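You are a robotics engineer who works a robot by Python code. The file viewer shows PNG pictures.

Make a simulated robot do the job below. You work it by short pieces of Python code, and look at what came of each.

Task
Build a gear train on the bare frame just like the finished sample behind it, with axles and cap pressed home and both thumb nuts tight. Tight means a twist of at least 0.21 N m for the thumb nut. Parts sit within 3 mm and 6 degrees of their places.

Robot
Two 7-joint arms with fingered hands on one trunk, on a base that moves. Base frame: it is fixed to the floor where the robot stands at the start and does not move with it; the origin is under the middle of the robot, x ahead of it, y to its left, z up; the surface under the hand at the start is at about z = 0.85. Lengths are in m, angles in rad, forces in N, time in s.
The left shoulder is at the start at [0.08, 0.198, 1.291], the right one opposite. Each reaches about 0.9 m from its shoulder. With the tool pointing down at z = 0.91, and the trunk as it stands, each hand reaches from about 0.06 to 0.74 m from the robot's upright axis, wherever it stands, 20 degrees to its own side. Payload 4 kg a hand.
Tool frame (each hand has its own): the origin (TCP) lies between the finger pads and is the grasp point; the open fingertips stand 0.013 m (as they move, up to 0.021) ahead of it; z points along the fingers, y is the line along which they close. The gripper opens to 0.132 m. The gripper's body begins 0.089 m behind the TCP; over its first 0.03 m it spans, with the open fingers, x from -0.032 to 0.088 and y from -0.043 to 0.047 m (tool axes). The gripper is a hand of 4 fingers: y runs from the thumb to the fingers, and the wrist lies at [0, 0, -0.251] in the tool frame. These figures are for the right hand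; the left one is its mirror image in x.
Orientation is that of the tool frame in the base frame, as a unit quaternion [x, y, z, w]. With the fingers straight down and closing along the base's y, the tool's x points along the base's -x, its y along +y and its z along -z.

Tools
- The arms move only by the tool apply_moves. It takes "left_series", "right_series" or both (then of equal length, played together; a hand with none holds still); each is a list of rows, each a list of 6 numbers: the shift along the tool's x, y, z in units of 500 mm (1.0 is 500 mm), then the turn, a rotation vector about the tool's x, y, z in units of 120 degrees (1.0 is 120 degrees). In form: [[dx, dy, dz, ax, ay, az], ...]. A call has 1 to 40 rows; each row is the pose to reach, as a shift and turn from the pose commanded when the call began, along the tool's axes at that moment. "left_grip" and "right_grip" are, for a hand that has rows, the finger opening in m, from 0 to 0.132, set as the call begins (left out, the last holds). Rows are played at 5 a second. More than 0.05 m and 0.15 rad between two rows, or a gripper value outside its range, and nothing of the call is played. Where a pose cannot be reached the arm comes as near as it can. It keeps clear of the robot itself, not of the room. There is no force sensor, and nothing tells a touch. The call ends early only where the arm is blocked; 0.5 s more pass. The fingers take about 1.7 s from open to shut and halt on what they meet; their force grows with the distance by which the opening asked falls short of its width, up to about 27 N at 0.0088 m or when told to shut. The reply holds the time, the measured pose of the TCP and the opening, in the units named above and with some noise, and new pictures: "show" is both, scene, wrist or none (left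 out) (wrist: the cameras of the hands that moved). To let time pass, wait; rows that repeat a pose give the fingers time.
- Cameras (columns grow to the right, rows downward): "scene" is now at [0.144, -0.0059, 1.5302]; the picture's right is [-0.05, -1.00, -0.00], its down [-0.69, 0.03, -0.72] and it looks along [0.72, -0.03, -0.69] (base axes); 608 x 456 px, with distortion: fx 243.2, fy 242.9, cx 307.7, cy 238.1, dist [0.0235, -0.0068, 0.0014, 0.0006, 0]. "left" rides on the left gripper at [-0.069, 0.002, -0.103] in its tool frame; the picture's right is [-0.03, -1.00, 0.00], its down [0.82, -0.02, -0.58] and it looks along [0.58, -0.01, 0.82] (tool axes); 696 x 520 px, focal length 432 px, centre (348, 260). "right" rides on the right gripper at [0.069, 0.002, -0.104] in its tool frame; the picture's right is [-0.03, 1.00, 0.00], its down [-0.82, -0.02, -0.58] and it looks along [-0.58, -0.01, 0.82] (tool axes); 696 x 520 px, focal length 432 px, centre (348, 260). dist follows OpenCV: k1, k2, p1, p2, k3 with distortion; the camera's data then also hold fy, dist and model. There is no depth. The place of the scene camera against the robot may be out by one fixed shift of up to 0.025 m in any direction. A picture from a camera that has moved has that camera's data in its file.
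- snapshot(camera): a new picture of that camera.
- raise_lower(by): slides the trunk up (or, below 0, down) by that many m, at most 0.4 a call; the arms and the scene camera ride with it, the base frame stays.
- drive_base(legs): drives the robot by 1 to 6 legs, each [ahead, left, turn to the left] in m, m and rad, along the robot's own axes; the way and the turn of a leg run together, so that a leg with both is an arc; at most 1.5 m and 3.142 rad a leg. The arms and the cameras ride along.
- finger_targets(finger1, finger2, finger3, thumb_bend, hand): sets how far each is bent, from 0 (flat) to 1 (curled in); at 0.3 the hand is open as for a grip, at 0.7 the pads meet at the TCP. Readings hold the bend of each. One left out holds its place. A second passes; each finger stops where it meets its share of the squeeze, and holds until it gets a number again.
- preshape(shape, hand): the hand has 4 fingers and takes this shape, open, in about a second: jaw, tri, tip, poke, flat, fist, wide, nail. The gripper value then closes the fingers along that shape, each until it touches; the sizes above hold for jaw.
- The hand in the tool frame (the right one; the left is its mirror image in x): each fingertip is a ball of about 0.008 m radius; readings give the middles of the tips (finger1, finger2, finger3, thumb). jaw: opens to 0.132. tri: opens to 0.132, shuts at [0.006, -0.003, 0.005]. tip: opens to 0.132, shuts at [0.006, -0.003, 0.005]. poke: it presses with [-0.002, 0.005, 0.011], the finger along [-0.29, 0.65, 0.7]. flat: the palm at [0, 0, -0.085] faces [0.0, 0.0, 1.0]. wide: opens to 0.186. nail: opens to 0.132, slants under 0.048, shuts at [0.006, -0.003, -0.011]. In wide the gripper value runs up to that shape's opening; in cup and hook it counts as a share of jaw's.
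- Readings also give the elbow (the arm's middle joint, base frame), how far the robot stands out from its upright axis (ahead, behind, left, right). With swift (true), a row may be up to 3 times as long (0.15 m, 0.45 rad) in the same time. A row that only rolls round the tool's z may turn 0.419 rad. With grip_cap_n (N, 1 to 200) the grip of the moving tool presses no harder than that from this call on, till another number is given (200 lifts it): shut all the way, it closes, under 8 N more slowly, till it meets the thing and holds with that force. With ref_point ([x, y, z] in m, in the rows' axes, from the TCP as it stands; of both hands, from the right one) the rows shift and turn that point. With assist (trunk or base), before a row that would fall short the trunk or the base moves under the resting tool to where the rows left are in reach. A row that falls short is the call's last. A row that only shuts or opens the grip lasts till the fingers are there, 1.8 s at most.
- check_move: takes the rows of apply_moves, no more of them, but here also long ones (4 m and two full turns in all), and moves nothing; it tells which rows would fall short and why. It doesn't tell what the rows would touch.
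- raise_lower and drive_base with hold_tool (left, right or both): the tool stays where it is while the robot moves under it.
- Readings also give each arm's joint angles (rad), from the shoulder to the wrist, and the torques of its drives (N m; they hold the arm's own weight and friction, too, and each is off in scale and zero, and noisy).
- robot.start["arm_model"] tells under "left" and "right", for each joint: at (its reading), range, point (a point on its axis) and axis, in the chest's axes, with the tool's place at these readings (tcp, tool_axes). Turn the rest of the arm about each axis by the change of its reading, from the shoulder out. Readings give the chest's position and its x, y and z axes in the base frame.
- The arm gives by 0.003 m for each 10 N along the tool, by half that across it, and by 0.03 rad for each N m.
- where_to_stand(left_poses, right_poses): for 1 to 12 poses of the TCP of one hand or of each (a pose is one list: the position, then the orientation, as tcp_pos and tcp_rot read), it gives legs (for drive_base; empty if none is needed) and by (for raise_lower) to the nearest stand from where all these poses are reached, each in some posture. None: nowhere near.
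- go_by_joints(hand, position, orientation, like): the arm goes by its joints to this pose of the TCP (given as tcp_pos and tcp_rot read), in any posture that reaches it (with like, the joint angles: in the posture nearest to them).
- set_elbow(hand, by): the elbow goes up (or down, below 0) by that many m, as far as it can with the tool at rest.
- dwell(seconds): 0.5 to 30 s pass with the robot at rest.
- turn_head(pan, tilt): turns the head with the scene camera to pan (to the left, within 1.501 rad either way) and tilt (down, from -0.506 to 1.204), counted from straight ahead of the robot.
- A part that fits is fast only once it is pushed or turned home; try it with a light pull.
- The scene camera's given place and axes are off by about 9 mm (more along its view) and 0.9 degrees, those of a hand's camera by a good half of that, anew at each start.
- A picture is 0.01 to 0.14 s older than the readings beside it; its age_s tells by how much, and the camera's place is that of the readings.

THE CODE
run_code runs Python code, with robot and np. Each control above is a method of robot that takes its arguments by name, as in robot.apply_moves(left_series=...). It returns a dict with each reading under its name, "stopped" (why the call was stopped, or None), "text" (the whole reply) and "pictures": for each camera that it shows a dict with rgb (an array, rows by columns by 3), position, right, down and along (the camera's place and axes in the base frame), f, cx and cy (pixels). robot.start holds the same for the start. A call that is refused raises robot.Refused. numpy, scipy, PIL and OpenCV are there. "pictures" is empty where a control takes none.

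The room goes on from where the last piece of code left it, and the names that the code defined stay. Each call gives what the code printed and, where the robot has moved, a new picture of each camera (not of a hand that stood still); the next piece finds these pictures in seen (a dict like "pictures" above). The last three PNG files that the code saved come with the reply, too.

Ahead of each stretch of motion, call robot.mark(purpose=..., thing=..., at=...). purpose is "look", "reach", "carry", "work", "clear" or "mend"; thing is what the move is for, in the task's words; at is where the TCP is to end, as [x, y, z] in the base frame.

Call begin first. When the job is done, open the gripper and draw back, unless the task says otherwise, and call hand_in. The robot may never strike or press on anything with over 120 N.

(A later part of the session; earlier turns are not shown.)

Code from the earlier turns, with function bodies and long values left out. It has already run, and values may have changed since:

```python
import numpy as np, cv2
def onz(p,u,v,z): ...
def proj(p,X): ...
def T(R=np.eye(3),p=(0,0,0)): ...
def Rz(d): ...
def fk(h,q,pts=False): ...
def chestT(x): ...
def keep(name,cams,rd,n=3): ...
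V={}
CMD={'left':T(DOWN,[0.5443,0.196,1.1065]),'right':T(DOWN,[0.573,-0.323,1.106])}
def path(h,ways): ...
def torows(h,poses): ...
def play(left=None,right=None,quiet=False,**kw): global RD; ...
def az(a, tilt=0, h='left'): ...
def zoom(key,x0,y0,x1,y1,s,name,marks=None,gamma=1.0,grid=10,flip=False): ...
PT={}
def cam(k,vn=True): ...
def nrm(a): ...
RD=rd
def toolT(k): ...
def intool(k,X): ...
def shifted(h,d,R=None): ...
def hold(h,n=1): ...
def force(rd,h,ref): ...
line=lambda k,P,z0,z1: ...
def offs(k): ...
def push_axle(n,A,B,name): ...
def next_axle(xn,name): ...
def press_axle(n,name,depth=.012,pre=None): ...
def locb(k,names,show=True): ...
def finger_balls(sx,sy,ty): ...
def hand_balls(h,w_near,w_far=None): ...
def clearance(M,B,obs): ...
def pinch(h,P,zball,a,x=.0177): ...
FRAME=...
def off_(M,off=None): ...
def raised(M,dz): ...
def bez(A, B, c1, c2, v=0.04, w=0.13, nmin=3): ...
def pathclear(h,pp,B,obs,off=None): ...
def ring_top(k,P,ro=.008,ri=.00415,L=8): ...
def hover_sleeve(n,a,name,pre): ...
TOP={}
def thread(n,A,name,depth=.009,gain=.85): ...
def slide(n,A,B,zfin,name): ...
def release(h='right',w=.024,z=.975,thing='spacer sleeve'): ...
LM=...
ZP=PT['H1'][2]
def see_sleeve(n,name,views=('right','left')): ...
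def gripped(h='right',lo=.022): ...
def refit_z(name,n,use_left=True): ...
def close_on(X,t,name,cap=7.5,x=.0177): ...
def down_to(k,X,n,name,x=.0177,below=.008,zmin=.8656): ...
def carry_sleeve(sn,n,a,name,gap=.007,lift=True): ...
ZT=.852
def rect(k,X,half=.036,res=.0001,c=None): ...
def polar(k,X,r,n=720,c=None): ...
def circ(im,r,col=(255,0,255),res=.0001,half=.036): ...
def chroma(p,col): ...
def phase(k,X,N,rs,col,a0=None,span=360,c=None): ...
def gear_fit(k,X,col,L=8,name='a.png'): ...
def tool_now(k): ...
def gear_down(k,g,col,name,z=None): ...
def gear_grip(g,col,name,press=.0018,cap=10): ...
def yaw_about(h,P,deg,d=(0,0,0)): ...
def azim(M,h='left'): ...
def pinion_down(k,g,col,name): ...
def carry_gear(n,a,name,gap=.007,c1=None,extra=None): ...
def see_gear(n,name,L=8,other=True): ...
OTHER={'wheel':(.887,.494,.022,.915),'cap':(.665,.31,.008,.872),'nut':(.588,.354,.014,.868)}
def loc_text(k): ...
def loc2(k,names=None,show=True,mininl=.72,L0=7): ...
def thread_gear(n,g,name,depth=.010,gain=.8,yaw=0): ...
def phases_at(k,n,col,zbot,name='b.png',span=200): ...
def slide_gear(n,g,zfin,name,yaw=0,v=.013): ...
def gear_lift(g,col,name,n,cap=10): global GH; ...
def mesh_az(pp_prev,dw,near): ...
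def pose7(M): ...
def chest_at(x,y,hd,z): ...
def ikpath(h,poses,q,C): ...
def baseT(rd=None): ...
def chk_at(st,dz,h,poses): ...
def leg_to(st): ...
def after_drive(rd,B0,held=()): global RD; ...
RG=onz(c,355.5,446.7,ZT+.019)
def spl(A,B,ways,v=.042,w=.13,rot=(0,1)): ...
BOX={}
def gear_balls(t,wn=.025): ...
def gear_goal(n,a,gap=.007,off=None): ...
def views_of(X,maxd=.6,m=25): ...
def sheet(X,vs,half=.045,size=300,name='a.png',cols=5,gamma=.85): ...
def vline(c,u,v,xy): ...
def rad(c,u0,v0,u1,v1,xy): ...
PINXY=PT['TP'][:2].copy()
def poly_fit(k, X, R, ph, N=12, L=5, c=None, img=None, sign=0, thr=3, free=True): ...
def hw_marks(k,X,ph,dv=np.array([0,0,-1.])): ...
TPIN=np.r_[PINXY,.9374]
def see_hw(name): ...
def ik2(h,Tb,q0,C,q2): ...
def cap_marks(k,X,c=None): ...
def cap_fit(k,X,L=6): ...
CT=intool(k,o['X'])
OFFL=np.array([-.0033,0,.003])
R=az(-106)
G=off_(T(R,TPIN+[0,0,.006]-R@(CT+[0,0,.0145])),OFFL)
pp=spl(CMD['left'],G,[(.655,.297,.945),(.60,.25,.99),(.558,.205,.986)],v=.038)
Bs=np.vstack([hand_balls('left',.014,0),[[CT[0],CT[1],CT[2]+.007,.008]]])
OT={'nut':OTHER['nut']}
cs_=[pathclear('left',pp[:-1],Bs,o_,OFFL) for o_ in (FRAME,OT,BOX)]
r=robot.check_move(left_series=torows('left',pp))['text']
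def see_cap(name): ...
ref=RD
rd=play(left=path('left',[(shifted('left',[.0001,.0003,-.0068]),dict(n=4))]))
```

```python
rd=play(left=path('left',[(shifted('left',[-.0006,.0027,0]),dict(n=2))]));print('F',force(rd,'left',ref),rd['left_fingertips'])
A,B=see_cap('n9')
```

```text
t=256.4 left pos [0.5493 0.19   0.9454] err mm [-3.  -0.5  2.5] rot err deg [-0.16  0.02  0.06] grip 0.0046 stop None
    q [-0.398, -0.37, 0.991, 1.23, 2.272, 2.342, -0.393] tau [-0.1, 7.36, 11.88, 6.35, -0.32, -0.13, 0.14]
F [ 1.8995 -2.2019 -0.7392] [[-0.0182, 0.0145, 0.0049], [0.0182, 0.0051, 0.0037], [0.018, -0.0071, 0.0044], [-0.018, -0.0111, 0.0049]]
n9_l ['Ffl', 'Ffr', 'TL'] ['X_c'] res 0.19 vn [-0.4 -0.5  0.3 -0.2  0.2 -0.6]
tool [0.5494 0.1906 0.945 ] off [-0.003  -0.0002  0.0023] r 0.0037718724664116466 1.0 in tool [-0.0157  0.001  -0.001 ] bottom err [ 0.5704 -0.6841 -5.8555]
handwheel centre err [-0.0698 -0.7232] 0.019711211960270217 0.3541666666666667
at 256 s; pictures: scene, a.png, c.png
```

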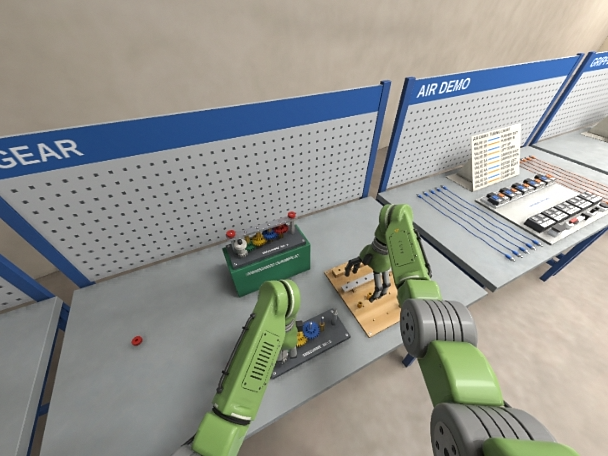

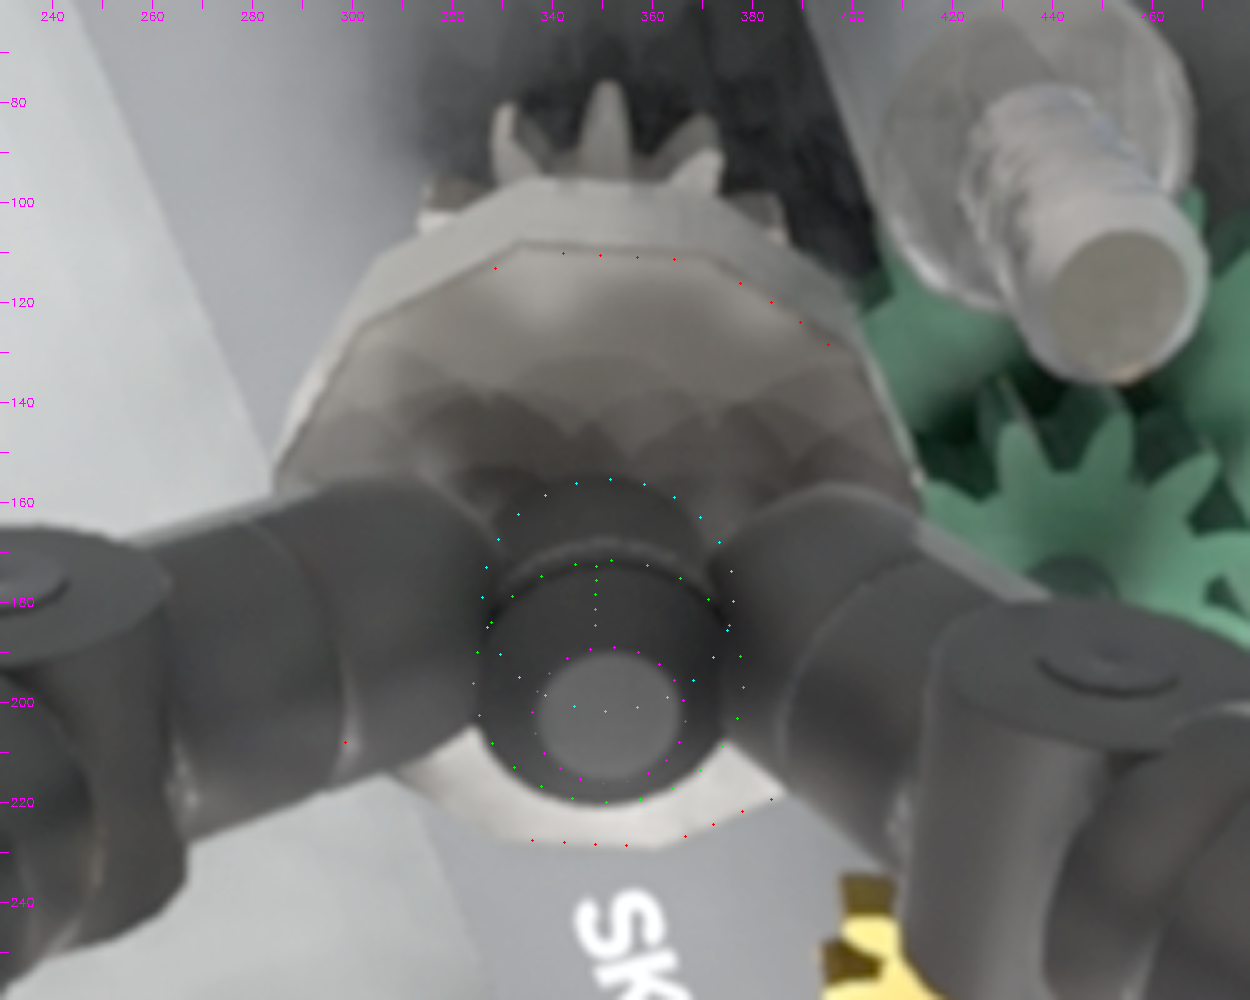

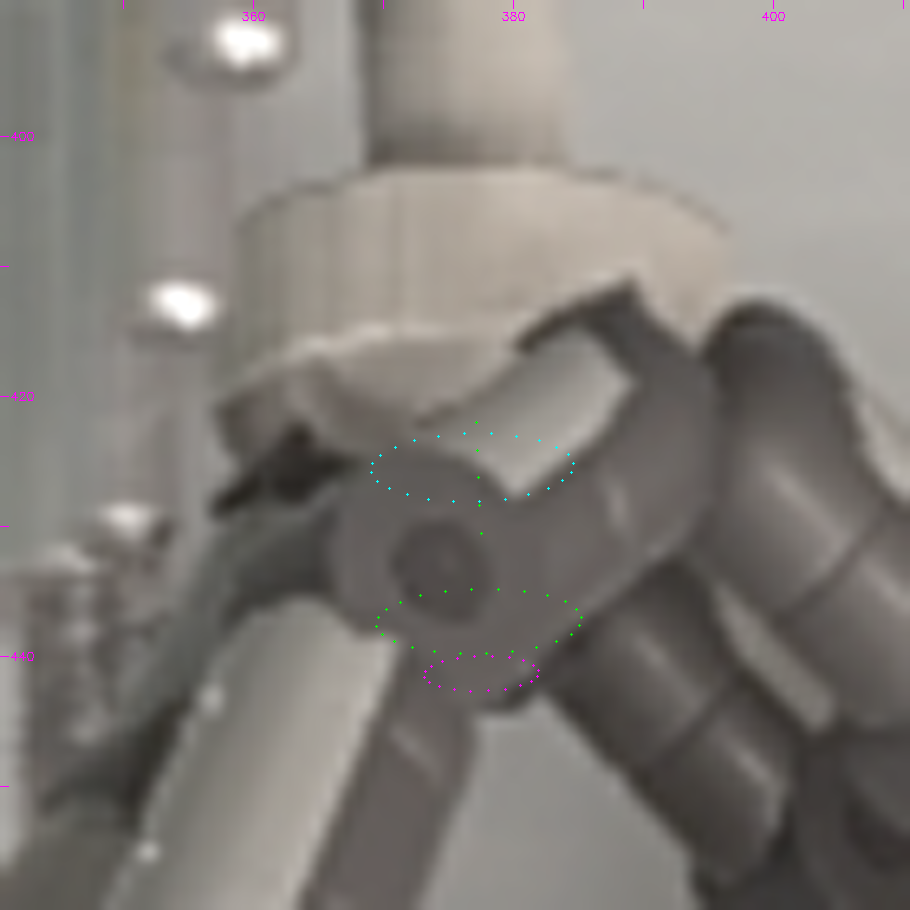

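```python
rd=play(left=path('left',[(shifted('left',[-.0002,0,-.0036]),dict(n=2))]));print('F',force(rd,'left',ref),rd['left_fingertips'])
keep('n10',['left'],RD)
robot.mark(purpose='work',thing='cap',at=[float(PINXY[0]-.005),float(PINXY[1]-.017),.953])
G=raised(CMD['left'],.026)
rd=play(left=hold('left',1)+path('left',[(raised(CMD['left'],.006),dict(n=1)),(G,dict(n=1))]),left_grip=.022)
keep('n11',['left','right'],RD,n=4);kl,kr='n11_l','n11_r';loc2(kl,[m for m in LM if m!='TP'],mininl=.65);loc2(kr,['Ffr','Fbr','TR'],show=False,mininl=.6)
def cap_height(kl,z0=.945):
    o=cap_fit(kl,np.r_[PINXY,z0],L=5);P=vline(cam(kl),*o['uv'],PINXY);print('cap top on pin axis',P,'above plate mm',round((P[2]-ZP)*1000,1),o['r'],o['inl']);return P
P=cap_height(kl);print(toolT(kl)[:3,3],offs(kl))
zoom(kl,250,60,450,230,6,'a.png',marks=cap_marks(kl,P),gamma=.7)
zoom(kr,345,400,410,460,14,'c.png',marks=cap_marks(kr,np.r_[PINXY,ZP+.0776]),gamma=.7)
```

```text
t=256.9 left pos [0.5484 0.19   0.9425] err mm [-3.7 -0.5  3.2] rot err deg [-0.16  0.02 -0.01] grip 0.0046 stop None
    q [-0.398, -0.367, 0.983, 1.23, 2.279, 2.334, -0.387] tau [0.59, 7.7, 12.09, 5.65, -0.58, -0.34, 0.07]
F [-0.152  -2.8764  0.7032] [[-0.0182, 0.0145, 0.0049], [0.0182, 0.0051, 0.0037], [0.018, -0.0071, 0.0044], [-0.018, -0.0111, 0.0049]]
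t=258.8 left pos [0.5497 0.1906 0.9669] err mm [-2.4  0.1  1.6] rot err deg [-0.18 -0.14  0.06] grip 0.0228 stop None
    q [-0.396, -0.391, 1.066, 1.22, 2.213, 2.428, -0.454] tau [-0.33, 8.54, 12.14, 6.01, -0.21, -0.09, -0.03]
n11_l ['Ffl', 'Ffr', 'TL', 'PLs2'] ['X_a', 'X_b', 'X_c'] res 0.34 vn [-1.1 -0.1 -0.8 -1.6  0.3  0.1]
cap top on pin axis [0.552  0.2066 0.9432] above plate mm 77.0 0.0036459934587956284 1.0
[0.5499 0.1905 0.9679] [-0.0023  0.      0.0022]
at 259 s; pictures: scene, left, a.png, c.png
```

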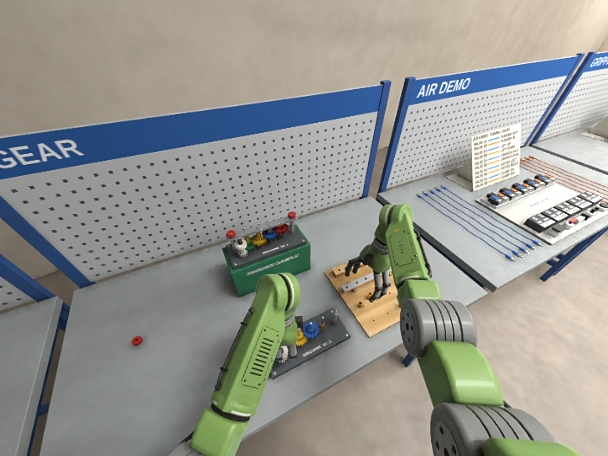

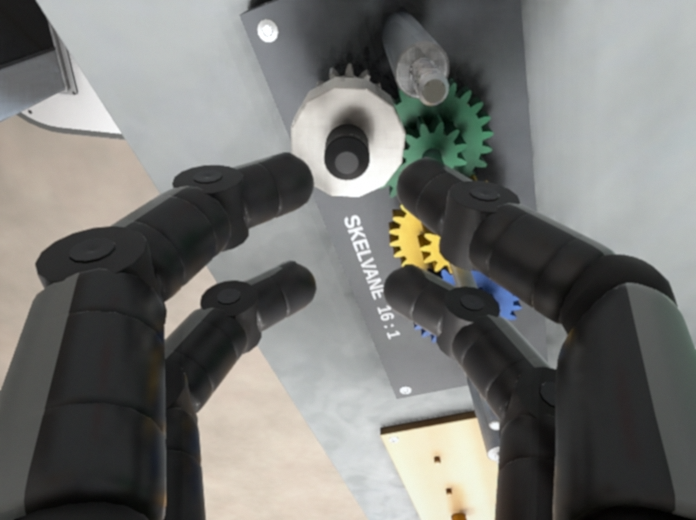

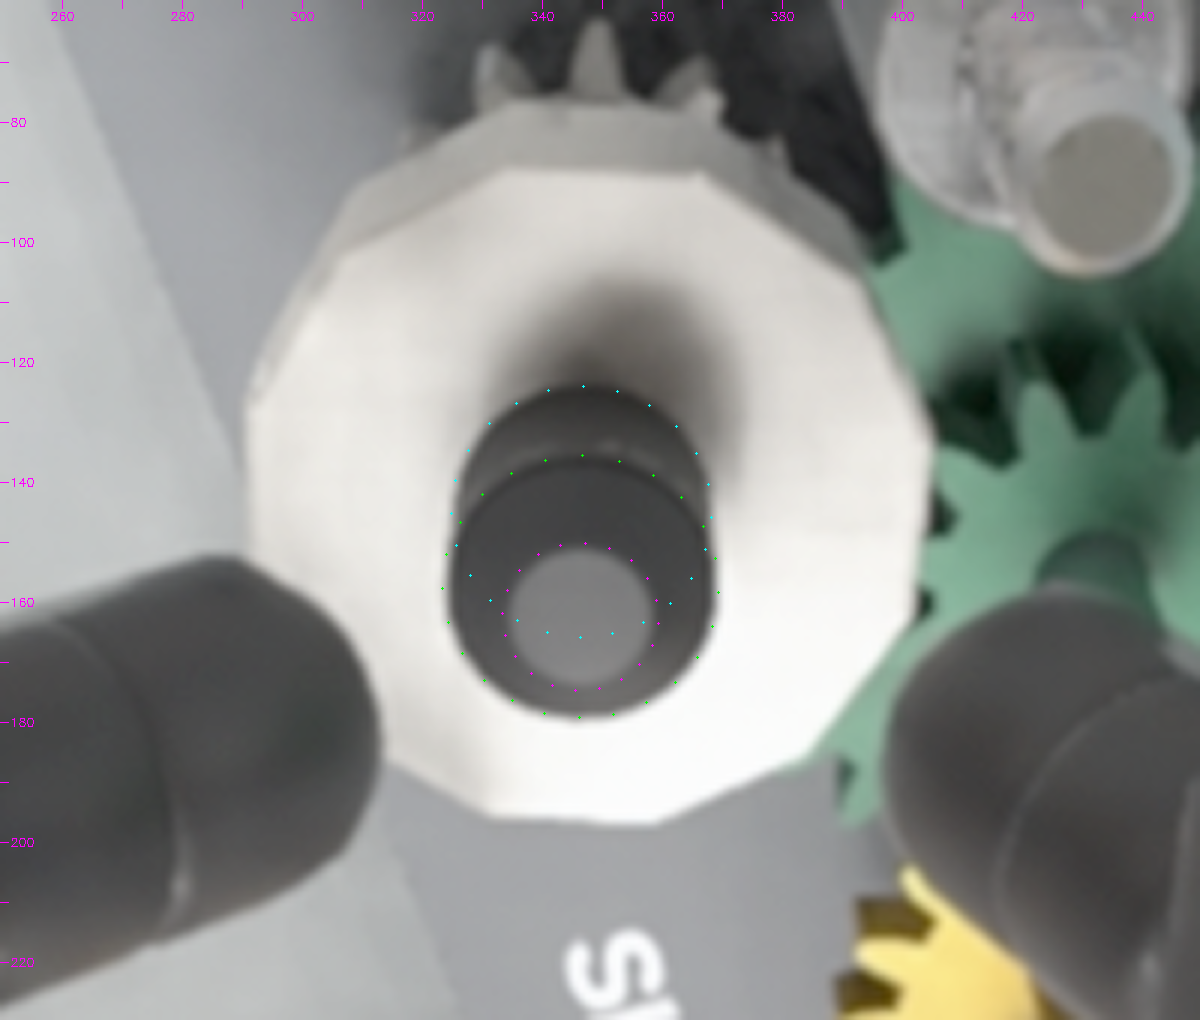

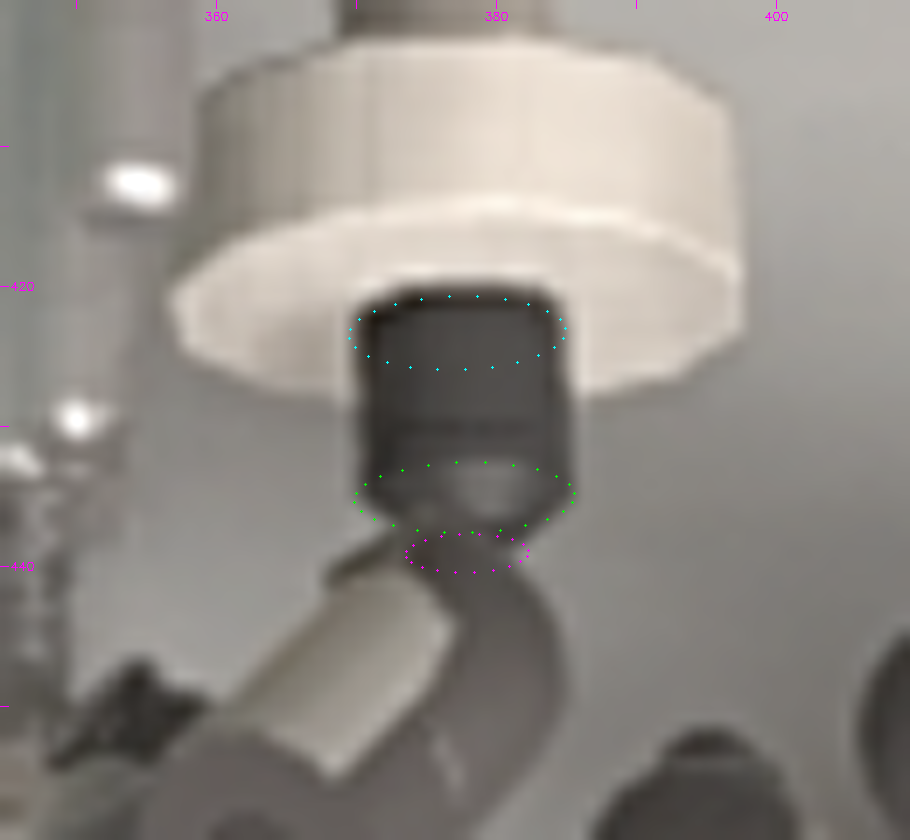

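```python
M=toolT('n11_l');now=(M@[-.018,0,0,1])[:3];d=np.r_[PINXY-now[:2],0];print(d)
rd=play(left=path('left',[(shifted('left',d+[0,0,-.003]),dict(n=2))])+[shifted('left',d+[0,0,-.003])]*2,left_grip=0.0,grip_cap_n=20);print(rd['left_fingertips'])
keep('n12',['left'],RD);k='n12_l';loc2(k,[m for m in LM if m!='TP'],mininl=.65);t=intool(k,np.r_[PINXY,.9434]);print('cap top in tool',t)
tp=np.array(rd['left_fingertips']);tc=(tp[0]+tp[3])/2;print(tc)
dd=CMD['left'][:3,:3]@np.array([t[0]-tc[0],t[1]-tc[1],0]);print(dd);assert nrm(dd)<.004
ref=RD;A_=shifted('left',dd+[0,0,-(t[2]-.011)+.003]);B_=shifted('left',dd+[0,0,-(t[2]-.011)-.011])
rd=play(left=path('left',[(A_,dict(n=1)),(B_,dict(n=4))]));print('F',force(rd,'left',ref),rd['left_fingertips'])
keep('n13',['left','right'],RD);k='n13_l';loc2(k,[m for m in LM if m!='TP'],mininl=.65);print('cap top in tool',intool(k,np.r_[PINXY,.9434]))
zoom('n13_r',335,395,420,465,11,'c.png',gamma=.7);zoom(k,230,60,480,300,4,'a.png',gamma=.7)
```

```text
[-0.0027 -0.0012  0.    ]
t=260.1 left pos [0.546  0.1897 0.9643] err mm [-3.4  0.4  2. ] rot err deg [-0.16  0.02  0.06] grip 0.0001 stop None
    q [-0.403, -0.394, 1.058, 1.229, 2.218, 2.419, -0.442] tau [-0.19, 8.13, 12.42, 6.41, -0.08, -0.23, 0.06]
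[[-0.0183, 0.007, 0.0062], [0.0178, 0.0076, 0.0048], [0.0179, -0.0069, 0.0043], [-0.0181, -0.0065, 0.0061]]
n12_l ['Ffl', 'Ffr', 'T2', 'TL', 'PLs2'] ['X_a'] res 0.63 vn [-1.7 -0.6  0.3 -1.1  0.2 -0.7]
cap top in tool [-0.0173 -0.0005  0.0213]
[-0.0182  0.0003  0.0062]
[ 0.0005 -0.0011  0.    ]
t=261.5 left pos [0.5485 0.1877 0.9551] err mm [-1.4 -0.5 14.2] rot err deg [ 0.39 -0.71  0.15] grip 0.0001 stop None
    q [-0.412, -0.361, 1.009, 1.222, 2.238, 2.375, -0.403] tau [-2.56, 1.94, 2.63, 0.07, 1.62, -0.35, 0.07]
F [-6.2362  9.6947 28.4849] [[-0.0181, 0.0076, 0.0043], [0.0173, 0.0056, 0.0046], [0.0184, -0.0074, 0.0055], [-0.0179, -0.0029, 0.0053]]
n13_l ['Ffl', 'Ffr', 'TL'] ['X_a'] res 0.37 vn [-0.1  0.  -0.9 -1.3  1.1  0.5]
cap top in tool [-0.0186  0.0011  0.0119]
at 262 s; pictures: scene, left, c.png, a.png
```

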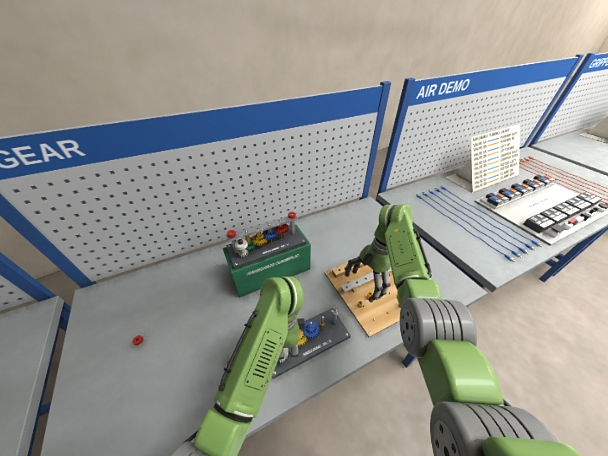

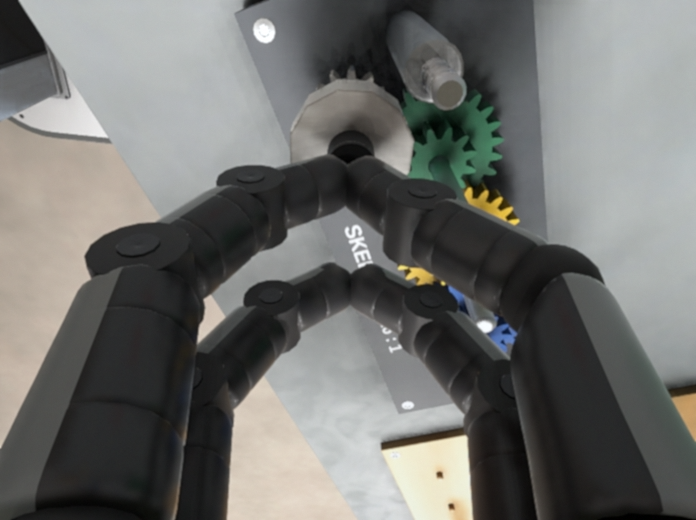

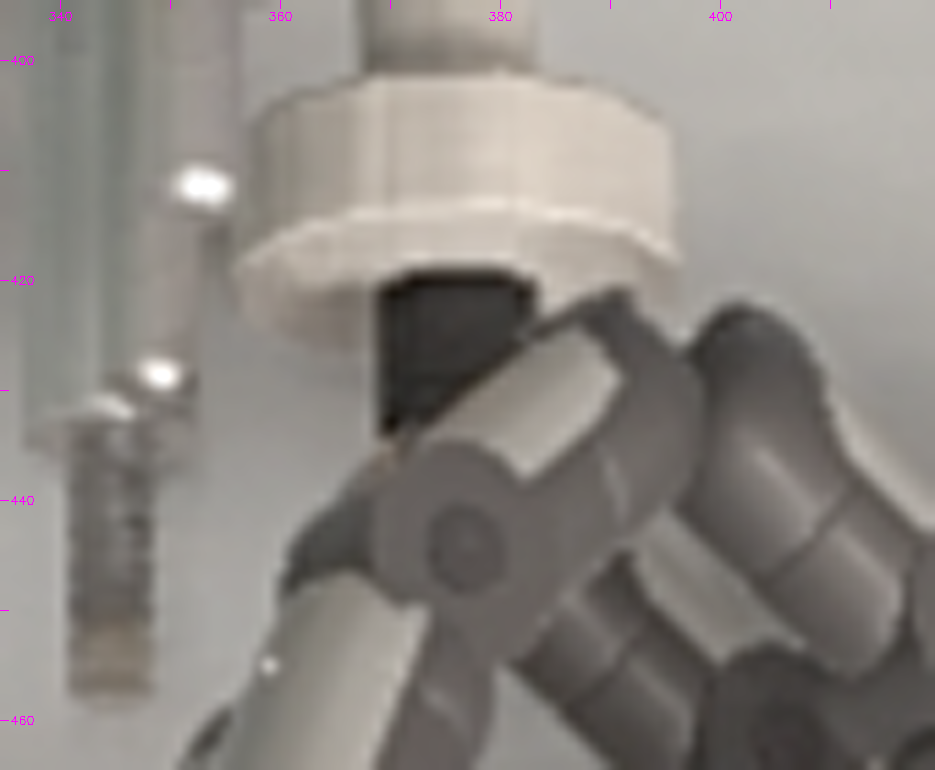

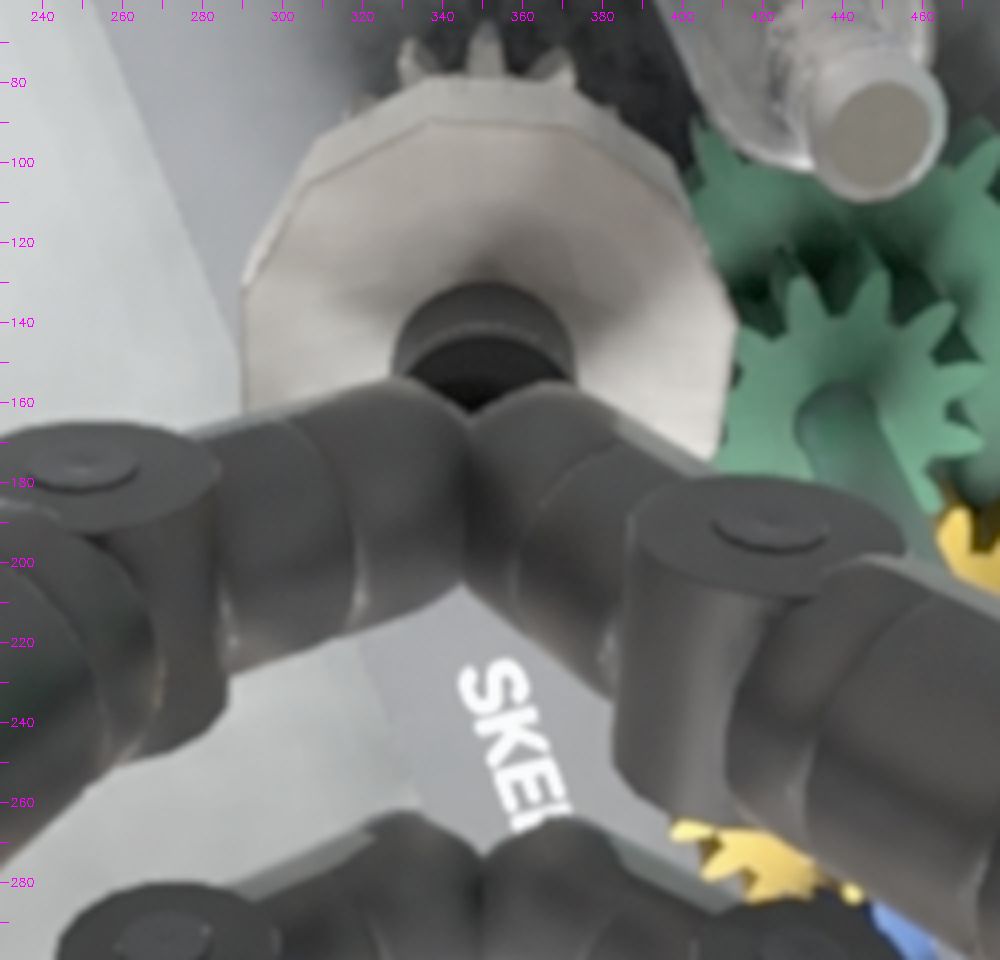

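```python
G=CMD['left'].copy();G[2,3]=.982;robot.mark(purpose='clear',thing='cap',at=list(G[:3,3]))
rd=play(left=path('left',[(raised(CMD['left'],.016),dict(n=1)),(G,dict(n=1))]))
keep('n14',['left','right'],RD,n=4);kl,kr='n14_l','n14_r';loc2(kl,[m for m in LM if m!='TP'],mininl=.65);loc2(kr,['Ffr','Fbr','TR'],show=False,mininl=.6)
P=cap_height(kl);zoom(kr,345,400,410,460,14,'c.png',marks=cap_marks(kr,np.r_[PINXY,ZP+.0776]),gamma=.7)
FRAME['cap']=(PINXY[0],PINXY[1],.0075,ZP+.0776);OTHER.pop('cap',None)
c=cam('m8_l');Bi=np.linalg.inv(baseT())
for z in(.2,.25,.3,.35): print(z,[np.round((Bi@np.r_[onz(c,u,v,z),1])[:2],3) for u,v in((90,95),(80,92),(0,135),(170,138),(65,133))])
zoom('m8_l',0,0,220,170,5,'a.png')
# forearm over the sample
def forearm(q,C):
    M,P,A_=fk('left',np.array(q),True);W=(C@np.r_[P[5],1])[:3];a=C[:3,:3]@A_[4];return W,a
for dsh,zc in((.50,1.43),(.53,1.43),(.55,1.43),(.565,1.43),(.58,1.38),(.60,1.33)):
    Gp=pinch('left',RG,ZT+.0163,-55.5);sh=Gp[:2,3]-dsh*np.array([np.cos(-.2),np.sin(-.2)]);hd=-35;b=sh-Rz(hd)[:2,:2]@[.076,.198];C=T(Rz(hd),[*b,zc]);out=[]
    for q2 in(0,.3,.6,.9):
        q,e,er,el=ik2('left',Gp,[.3,.6,.2,.5,2.6,1.7,0],C,q2)
        if e<.5: W,a=forearm(q,C);s=(.905-W[0])/a[0];out.append((q2,round(float(W[2]+s*a[2]),3),float(el[2])))
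    print(dsh,zc,np.round(b,3),out)
```

```text
t=262.4 left pos [0.5459 0.1876 0.985 ] err mm [-4.  -0.6  3. ] rot err deg [-0.09 -0.07  0.06] grip 0.0001 stop None
    q [-0.407, -0.414, 1.127, 1.218, 2.161, 2.498, -0.497] tau [1.34, 8.99, 12.28, 5.97, -0.08, -0.14, -0.03]
n14_l ['Ffl', 'Ffr', 'T1', 'TL', 'PLs2'] [] res 0.89 vn [ 0.2 -0.7  1.8  0.   1.6  0.4]
cap top on pin axis [0.5518 0.2067 0.9438] above plate mm 77.6 0.0036890898133925434 1.0
0.2 [array([-0.088, -0.161]), array([-0.107, -0.157]), array([-0.302, -0.263]), array([ 0.06 , -0.239]), array([-0.162, -0.247])]
0.25 [array([-0.061, -0.146]), array([-0.078, -0.142]), array([-0.263, -0.242]), array([ 0.079, -0.219]), array([-0.13 , -0.226])]
0.3 [array([-0.033, -0.13 ]), array([-0.05 , -0.126]), array([-0.223, -0.22 ]), array([ 0.099, -0.199]), array([-0.099, -0.206])]
0.35 [array([-0.006, -0.115]), array([-0.021, -0.111]), array([-0.184, -0.199]), array([ 0.118, -0.179]), array([-0.067, -0.186])]
0.5 1.43 [0.385 0.107] [(0.3, 1.134, 1.183), (0.6, 1.12, 1.151)]
0.53 1.43 [0.356 0.113] [(0.6, 1.136, 1.183)]
0.55 1.43 [0.336 0.117] [(0.9, 1.148, 1.204)]
0.565 1.43 [0.321 0.12 ] [(0.9, 1.163, 1.237)]
0.58 1.38 [0.307 0.123] [(0.9, 1.137, 1.187)]
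0.6 1.33 [0.287 0.127] [(0.9, 1.134, 1.182)]
at 262 s; pictures: scene, left, c.png, a.png
```

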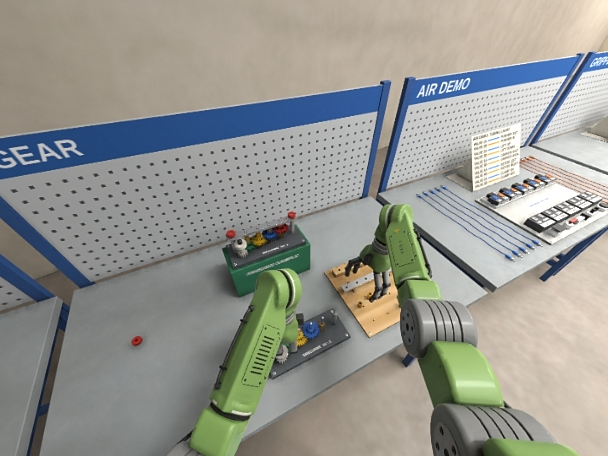

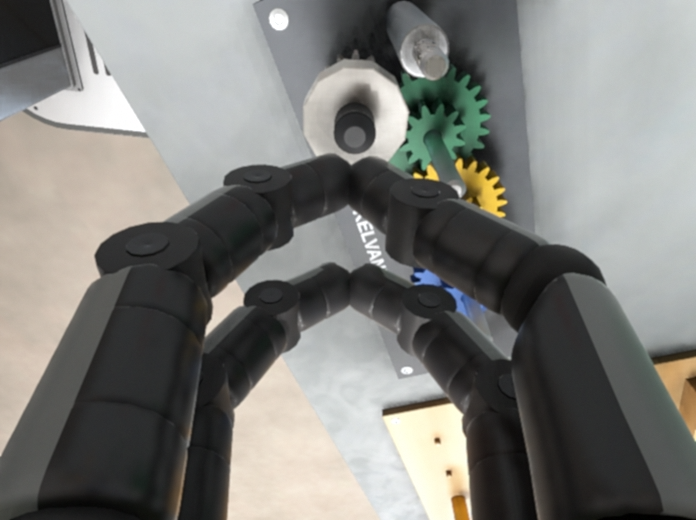

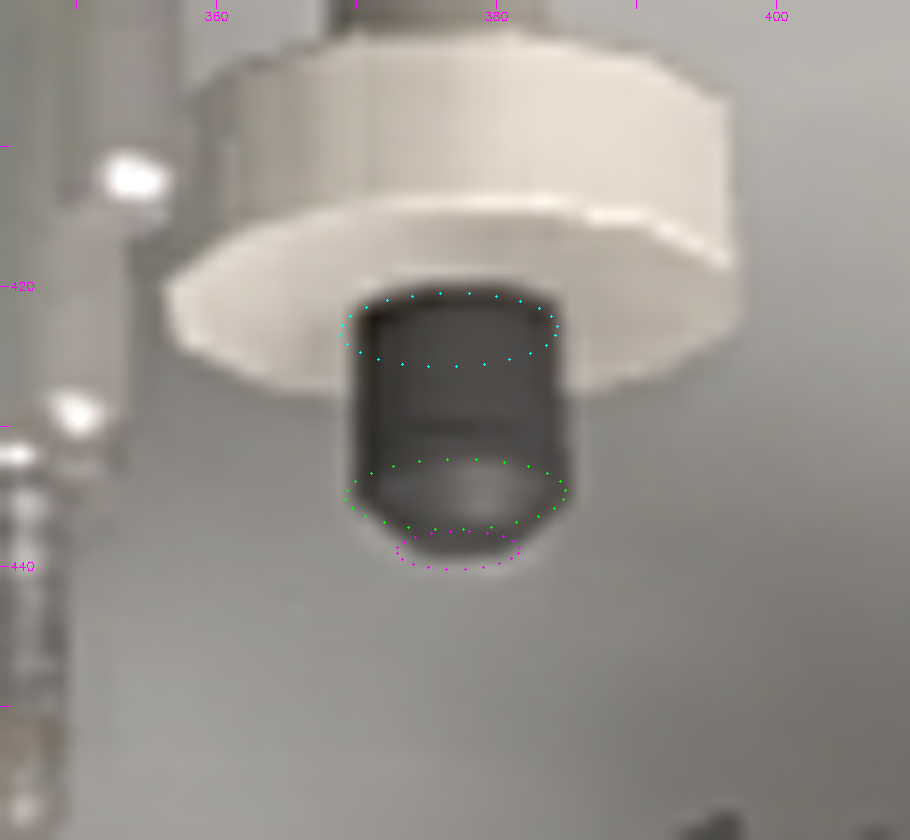

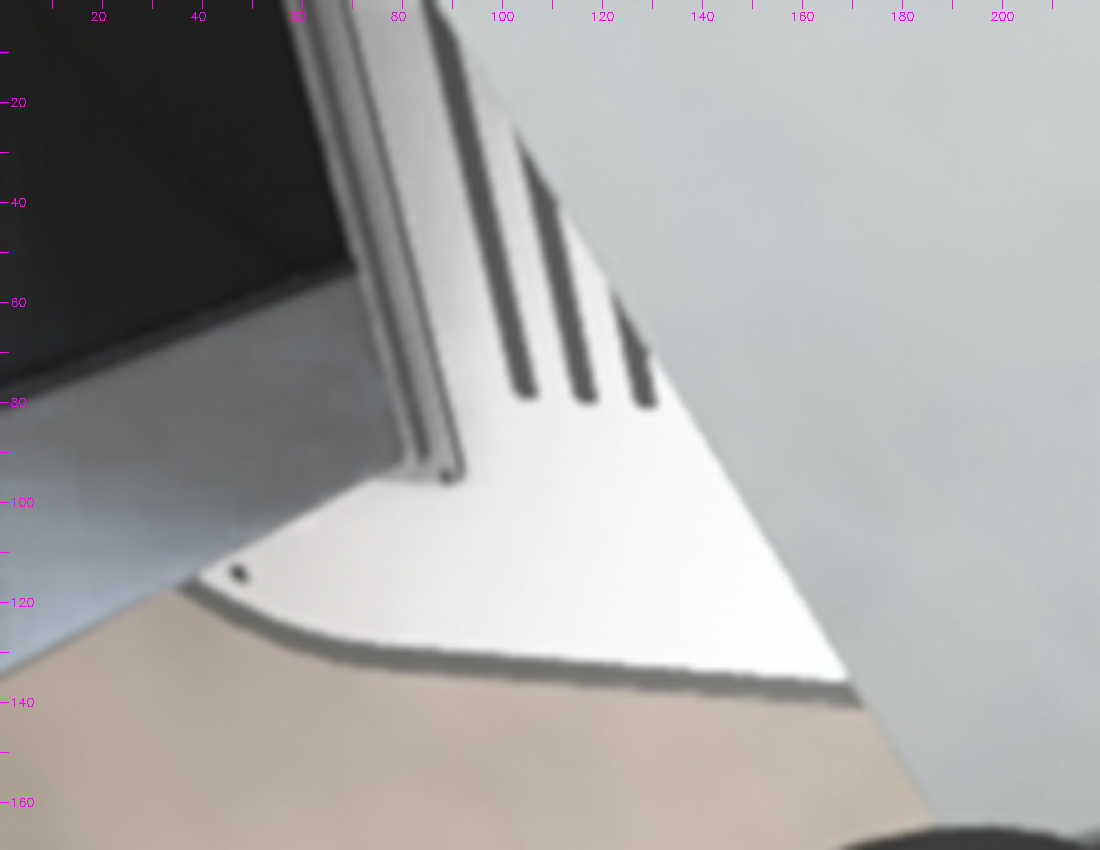

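```python
def arm_pts(rd,h):
    C=chestT(rd);M,P,A_=fk(h,np.array(rd[h+'_joint angles']),True)
    return np.array([(C@np.r_[p,1])[:3] for p in P]),np.array([C[:3,:3]@a for a in A_]),C@M
def arm_marks(k,h,kk=None):
    P,A_,M=arm_pts(V[k]['rd'],h);c=cam(k);a=A_[4];s=A_[3];u=np.cross(a,s);u*=np.sign(u[2]);W=P[5]
    mk=[(proj(c,[W+a*t for t in np.arange(0,.30,.01)]),(255,0,0)),(proj(c,[W+(M[:3,3]-W)*t for t in np.linspace(0,1,25)]),(0,0,255)),(proj(c,P[2:4]),(255,255,255))]
    for t in(0,.08,.15,.22):
        mk.append((proj(c,[W+a*t+.04*(np.cos(q)*s+np.sin(q)*u) for q in np.linspace(0,6.283,36)]),(255,0,255)))
        mk.append((proj(c,[W+a*t-.04*u]),(0,255,255)))
    return mk
keep('n14',['scene'],RD)
zoom('k2_s',0,270,160,456,6,'a.png',marks=arm_marks('k2_s','left'))
zoom('m1_s',400,230,540,440,6,'b.png',marks=arm_marks('m1_s','right'))
zoom('n14_s',170,250,330,456,6,'c.png',marks=arm_marks('n14_s','left'))
```

```text
at 262 s; pictures: a.png, b.png, c.png
```

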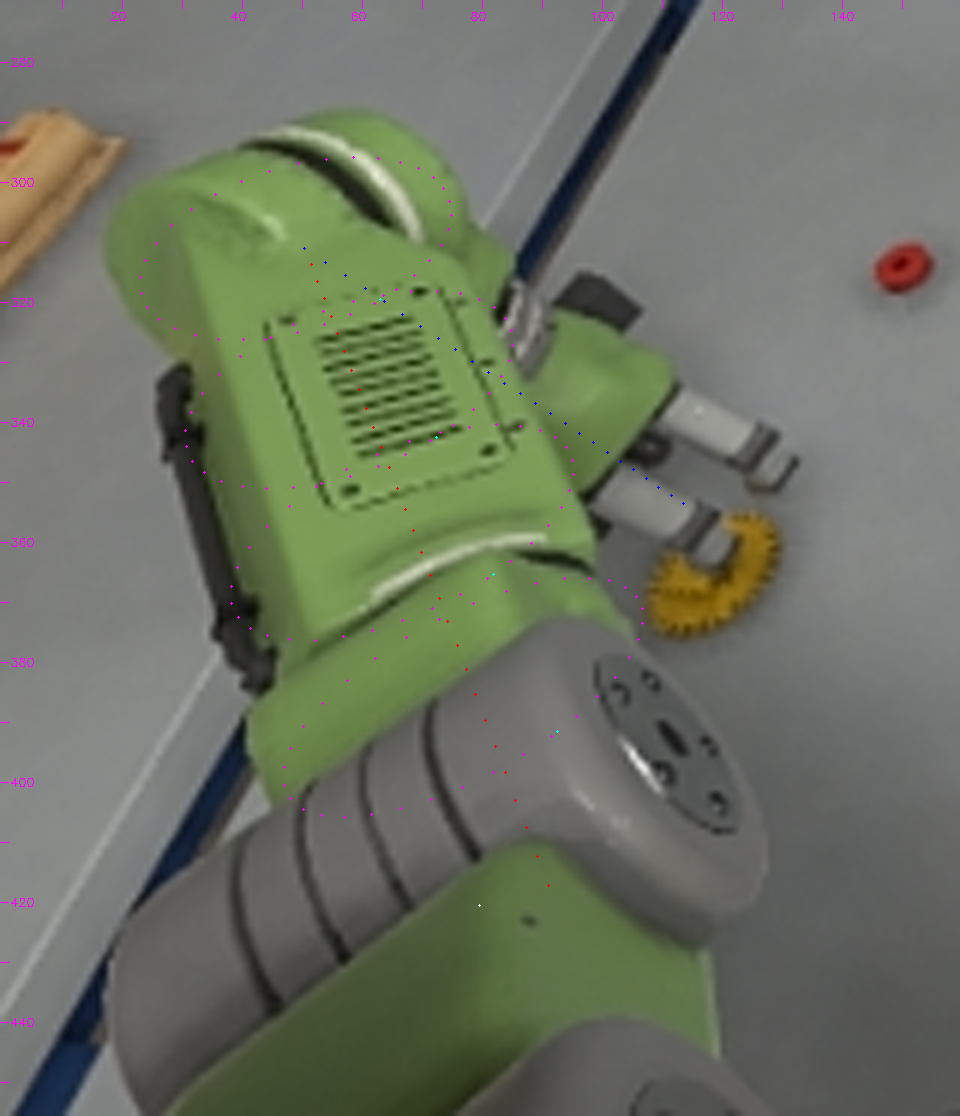

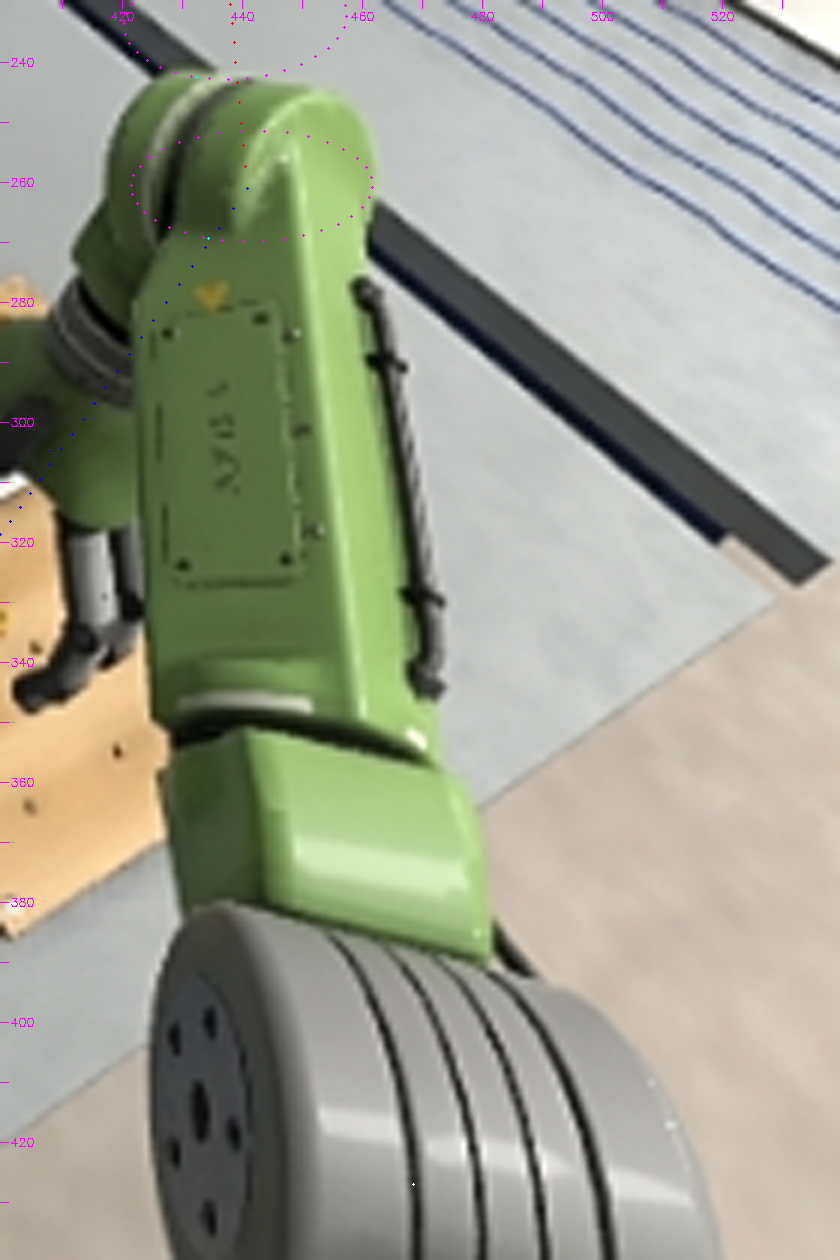

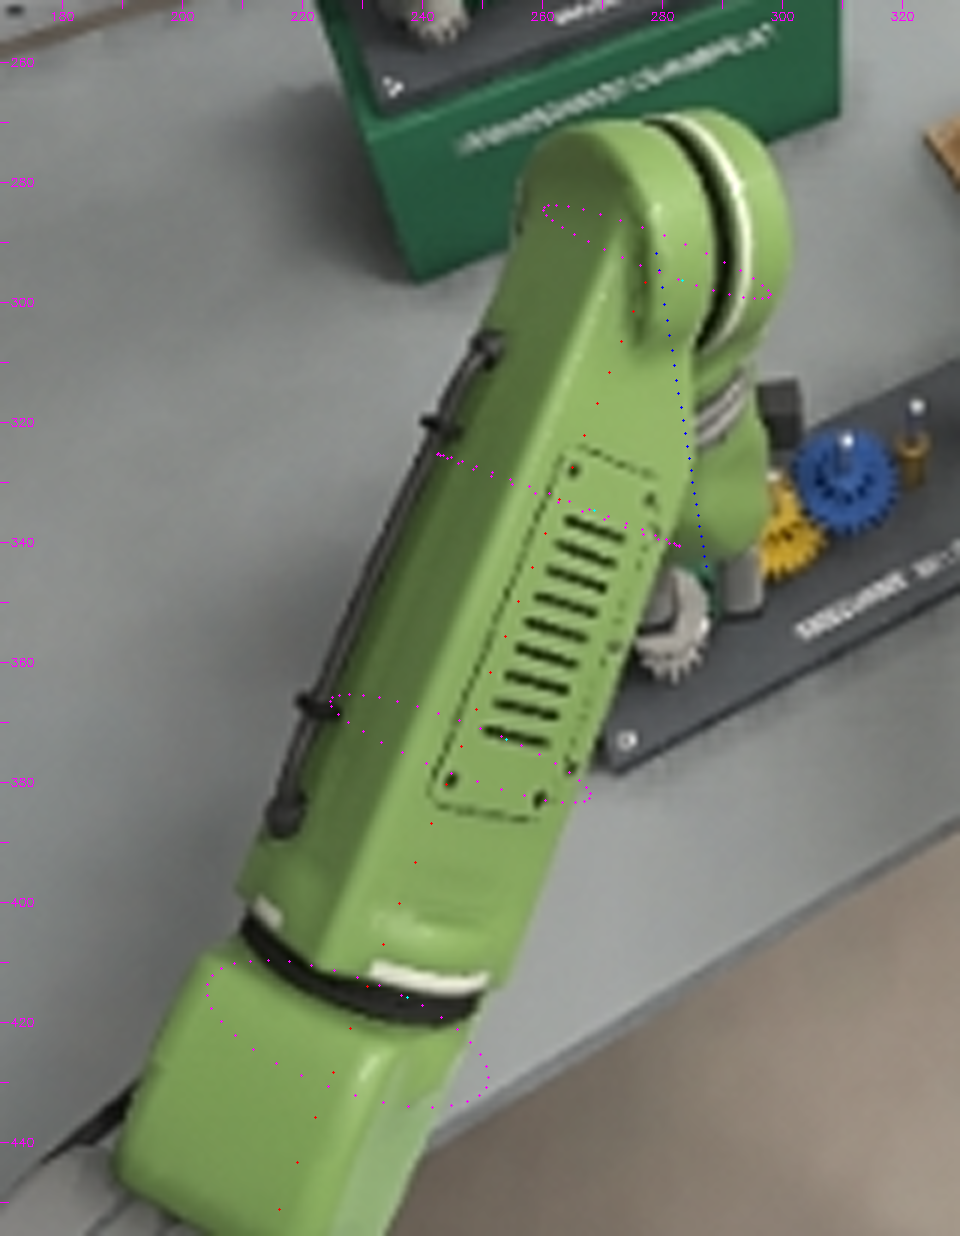

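```python
SO=np.array([.3243,.0285])-np.array([-.0015,.007])*0   # sample frame against mine
SZ=1.0152-ZP
SAMP={'nutL':(*(PT['PL'][:2]+[.326,.0215]),.014,.9583+SZ),'nutR':(*(PT['PR'][:2]+[.326,.0215]),.014,.9583+SZ),'cap':(*(PINXY+[.326,.0215]),.0075,.944+SZ)}
for i,f_ in enumerate(np.linspace(-.05,1.05,20)): SAMP['br%d'%i]=(*(PT['PL'][:2]*(1-f_)+PT['PR'][:2]*f_+[.326,.0215]),.0135,.9473+SZ)
for i in range(4): SAMP['g%d'%i]=(*(TOP['H%d'%(i+1)][:2]+[.326,.0215]),.03,ZP+.029+.01*i+SZ)
print(SAMP['nutL'],SAMP['nutR'])
def arm_balls(q,C):
    M,P,A_=fk('left',np.array(q),True);P=[(C@np.r_[p,1])[:3] for p in P];a=C[:3,:3]@A_[4];s=C[:3,:3]@A_[3];W=P[5];Mb=C@M
    return np.array([[*(W+a*t),.045] for t in np.arange(0,.28,.01)]+[[*W,.052]]+[[*(P[3]+s*t),.058] for t in(-.03,0,.03)]+[[*(W+(Mb[:3,3]-W)*t),.045] for t in np.linspace(0,.5,8)])
def arm_clear(q,C): return clearance(np.eye(4),arm_balls(q,C),SAMP)
Gp=pinch('left',RG,ZT+.0163,-55.5);print(Gp[:3,3])
for zc in(1.431,1.418):
  for dsh in(.555,.562,.568,.574,.58):
    sh=Gp[:2,3]-dsh*np.array([np.cos(-.17),np.sin(-.17)]);hd=-20.6;b=sh-Rz(hd)[:2,:2]@[.079,.198];C=T(Rz(hd),[*(b+Rz(hd)[:2,:2]@[.003,0]),zc]);out=[]
    for q2 in np.arange(.5,1.2,.05):
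        q,e,er,el=ik2('left',Gp,[.3,.6,.2,.5,2.6,1.7,0],C,q2)
        if e<.15: out.append((float(q[1]),float(q[3]),arm_clear(q,C)[0]))
    print(zc,dsh,np.round(b,3),out)
C=T(Rz(-20.45),[.291,.297,1.4333]);W,a=forearm([0.311,0.853,0.016,0.433,2.688,1.55,-0.227],C);print('blue pick forearm',W,a,W[2]+a[2]*.146/np.hypot(a[0],a[1]))
zoom('n14_s',330,200,608,400,4,'a.png');zoom('n14_s',0,300,120,456,6,'b.png')
```

```text
(np.float64(0.9057030424531076), np.float64(0.24718843973830817), 0.014, np.float64(1.1072884836369772)) (np.float64(0.9190722797037671), np.float64(0.03149376772557253), 0.014, np.float64(1.1072884836369772))
[1.051  0.1261 0.8733]
1.431 0.555 [0.36  0.062] [(0.75, 0.53, 0.008400000000000001), (0.8, 0.64, 0.0047), (0.85, 0.71, 0.0045), (0.9, 0.76, 0.0043), (0.95, 0.79, 0.004200000000000001), (1.0, 0.81, 0.0058)]
1.431 0.562 [0.353 0.064] [(0.85, 0.51, 0.014), (0.9, 0.6, 0.0105), (0.95, 0.65, 0.0103), (1.0, 0.68, 0.0135), (1.05, 0.69, 0.013300000000000001)]
1.431 0.568 [0.348 0.065] [(0.95, 0.38, 0.0209), (1.0, 0.48, 0.0195), (1.05, 0.51, 0.019100000000000002), (1.1, 0.51, 0.0238), (1.15, 0.48, 0.0263)]
1.431 0.574 [0.342 0.066] []
1.431 0.58 [0.336 0.067] []
1.418 0.555 [0.36  0.062] [(0.7, 0.57, 0.0034), (0.75, 0.69, -0.0022), (0.8, 0.77, -0.0009), (0.85, 0.82, -0.0046), (0.9, 0.87, -0.0012), (0.95, 0.89, -0.0031)]
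1.418 0.562 [0.353 0.064] [(0.75, 0.43, 0.0073), (0.8, 0.6, 0.0038), (0.85, 0.68, 0.0018), (0.9, 0.74, 0.0033), (0.95, 0.78, 0.0015), (1.0, 0.81, 0.0048)]
1.418 0.568 [0.348 0.065] [(0.85, 0.49, 0.0103), (0.9, 0.59, 0.008400000000000001), (0.95, 0.65, 0.0066), (1.0, 0.69, 0.008199999999999999), (1.05, 0.7, 0.0078)]
1.418 0.574 [0.342 0.066] [(0.95, 0.39, 0.016), (1.0, 0.5, 0.016399999999999998), (1.05, 0.54, 0.0179), (1.1, 0.55, 0.0174), (1.15, 0.53, 0.0182)]
1.418 0.58 [0.336 0.067] []
blue pick forearm [0.9946 0.4296 1.1279] [-0.9638  0.0446  0.2629] 1.167691501859957
at 262 s; pictures: a.png, b.png
```

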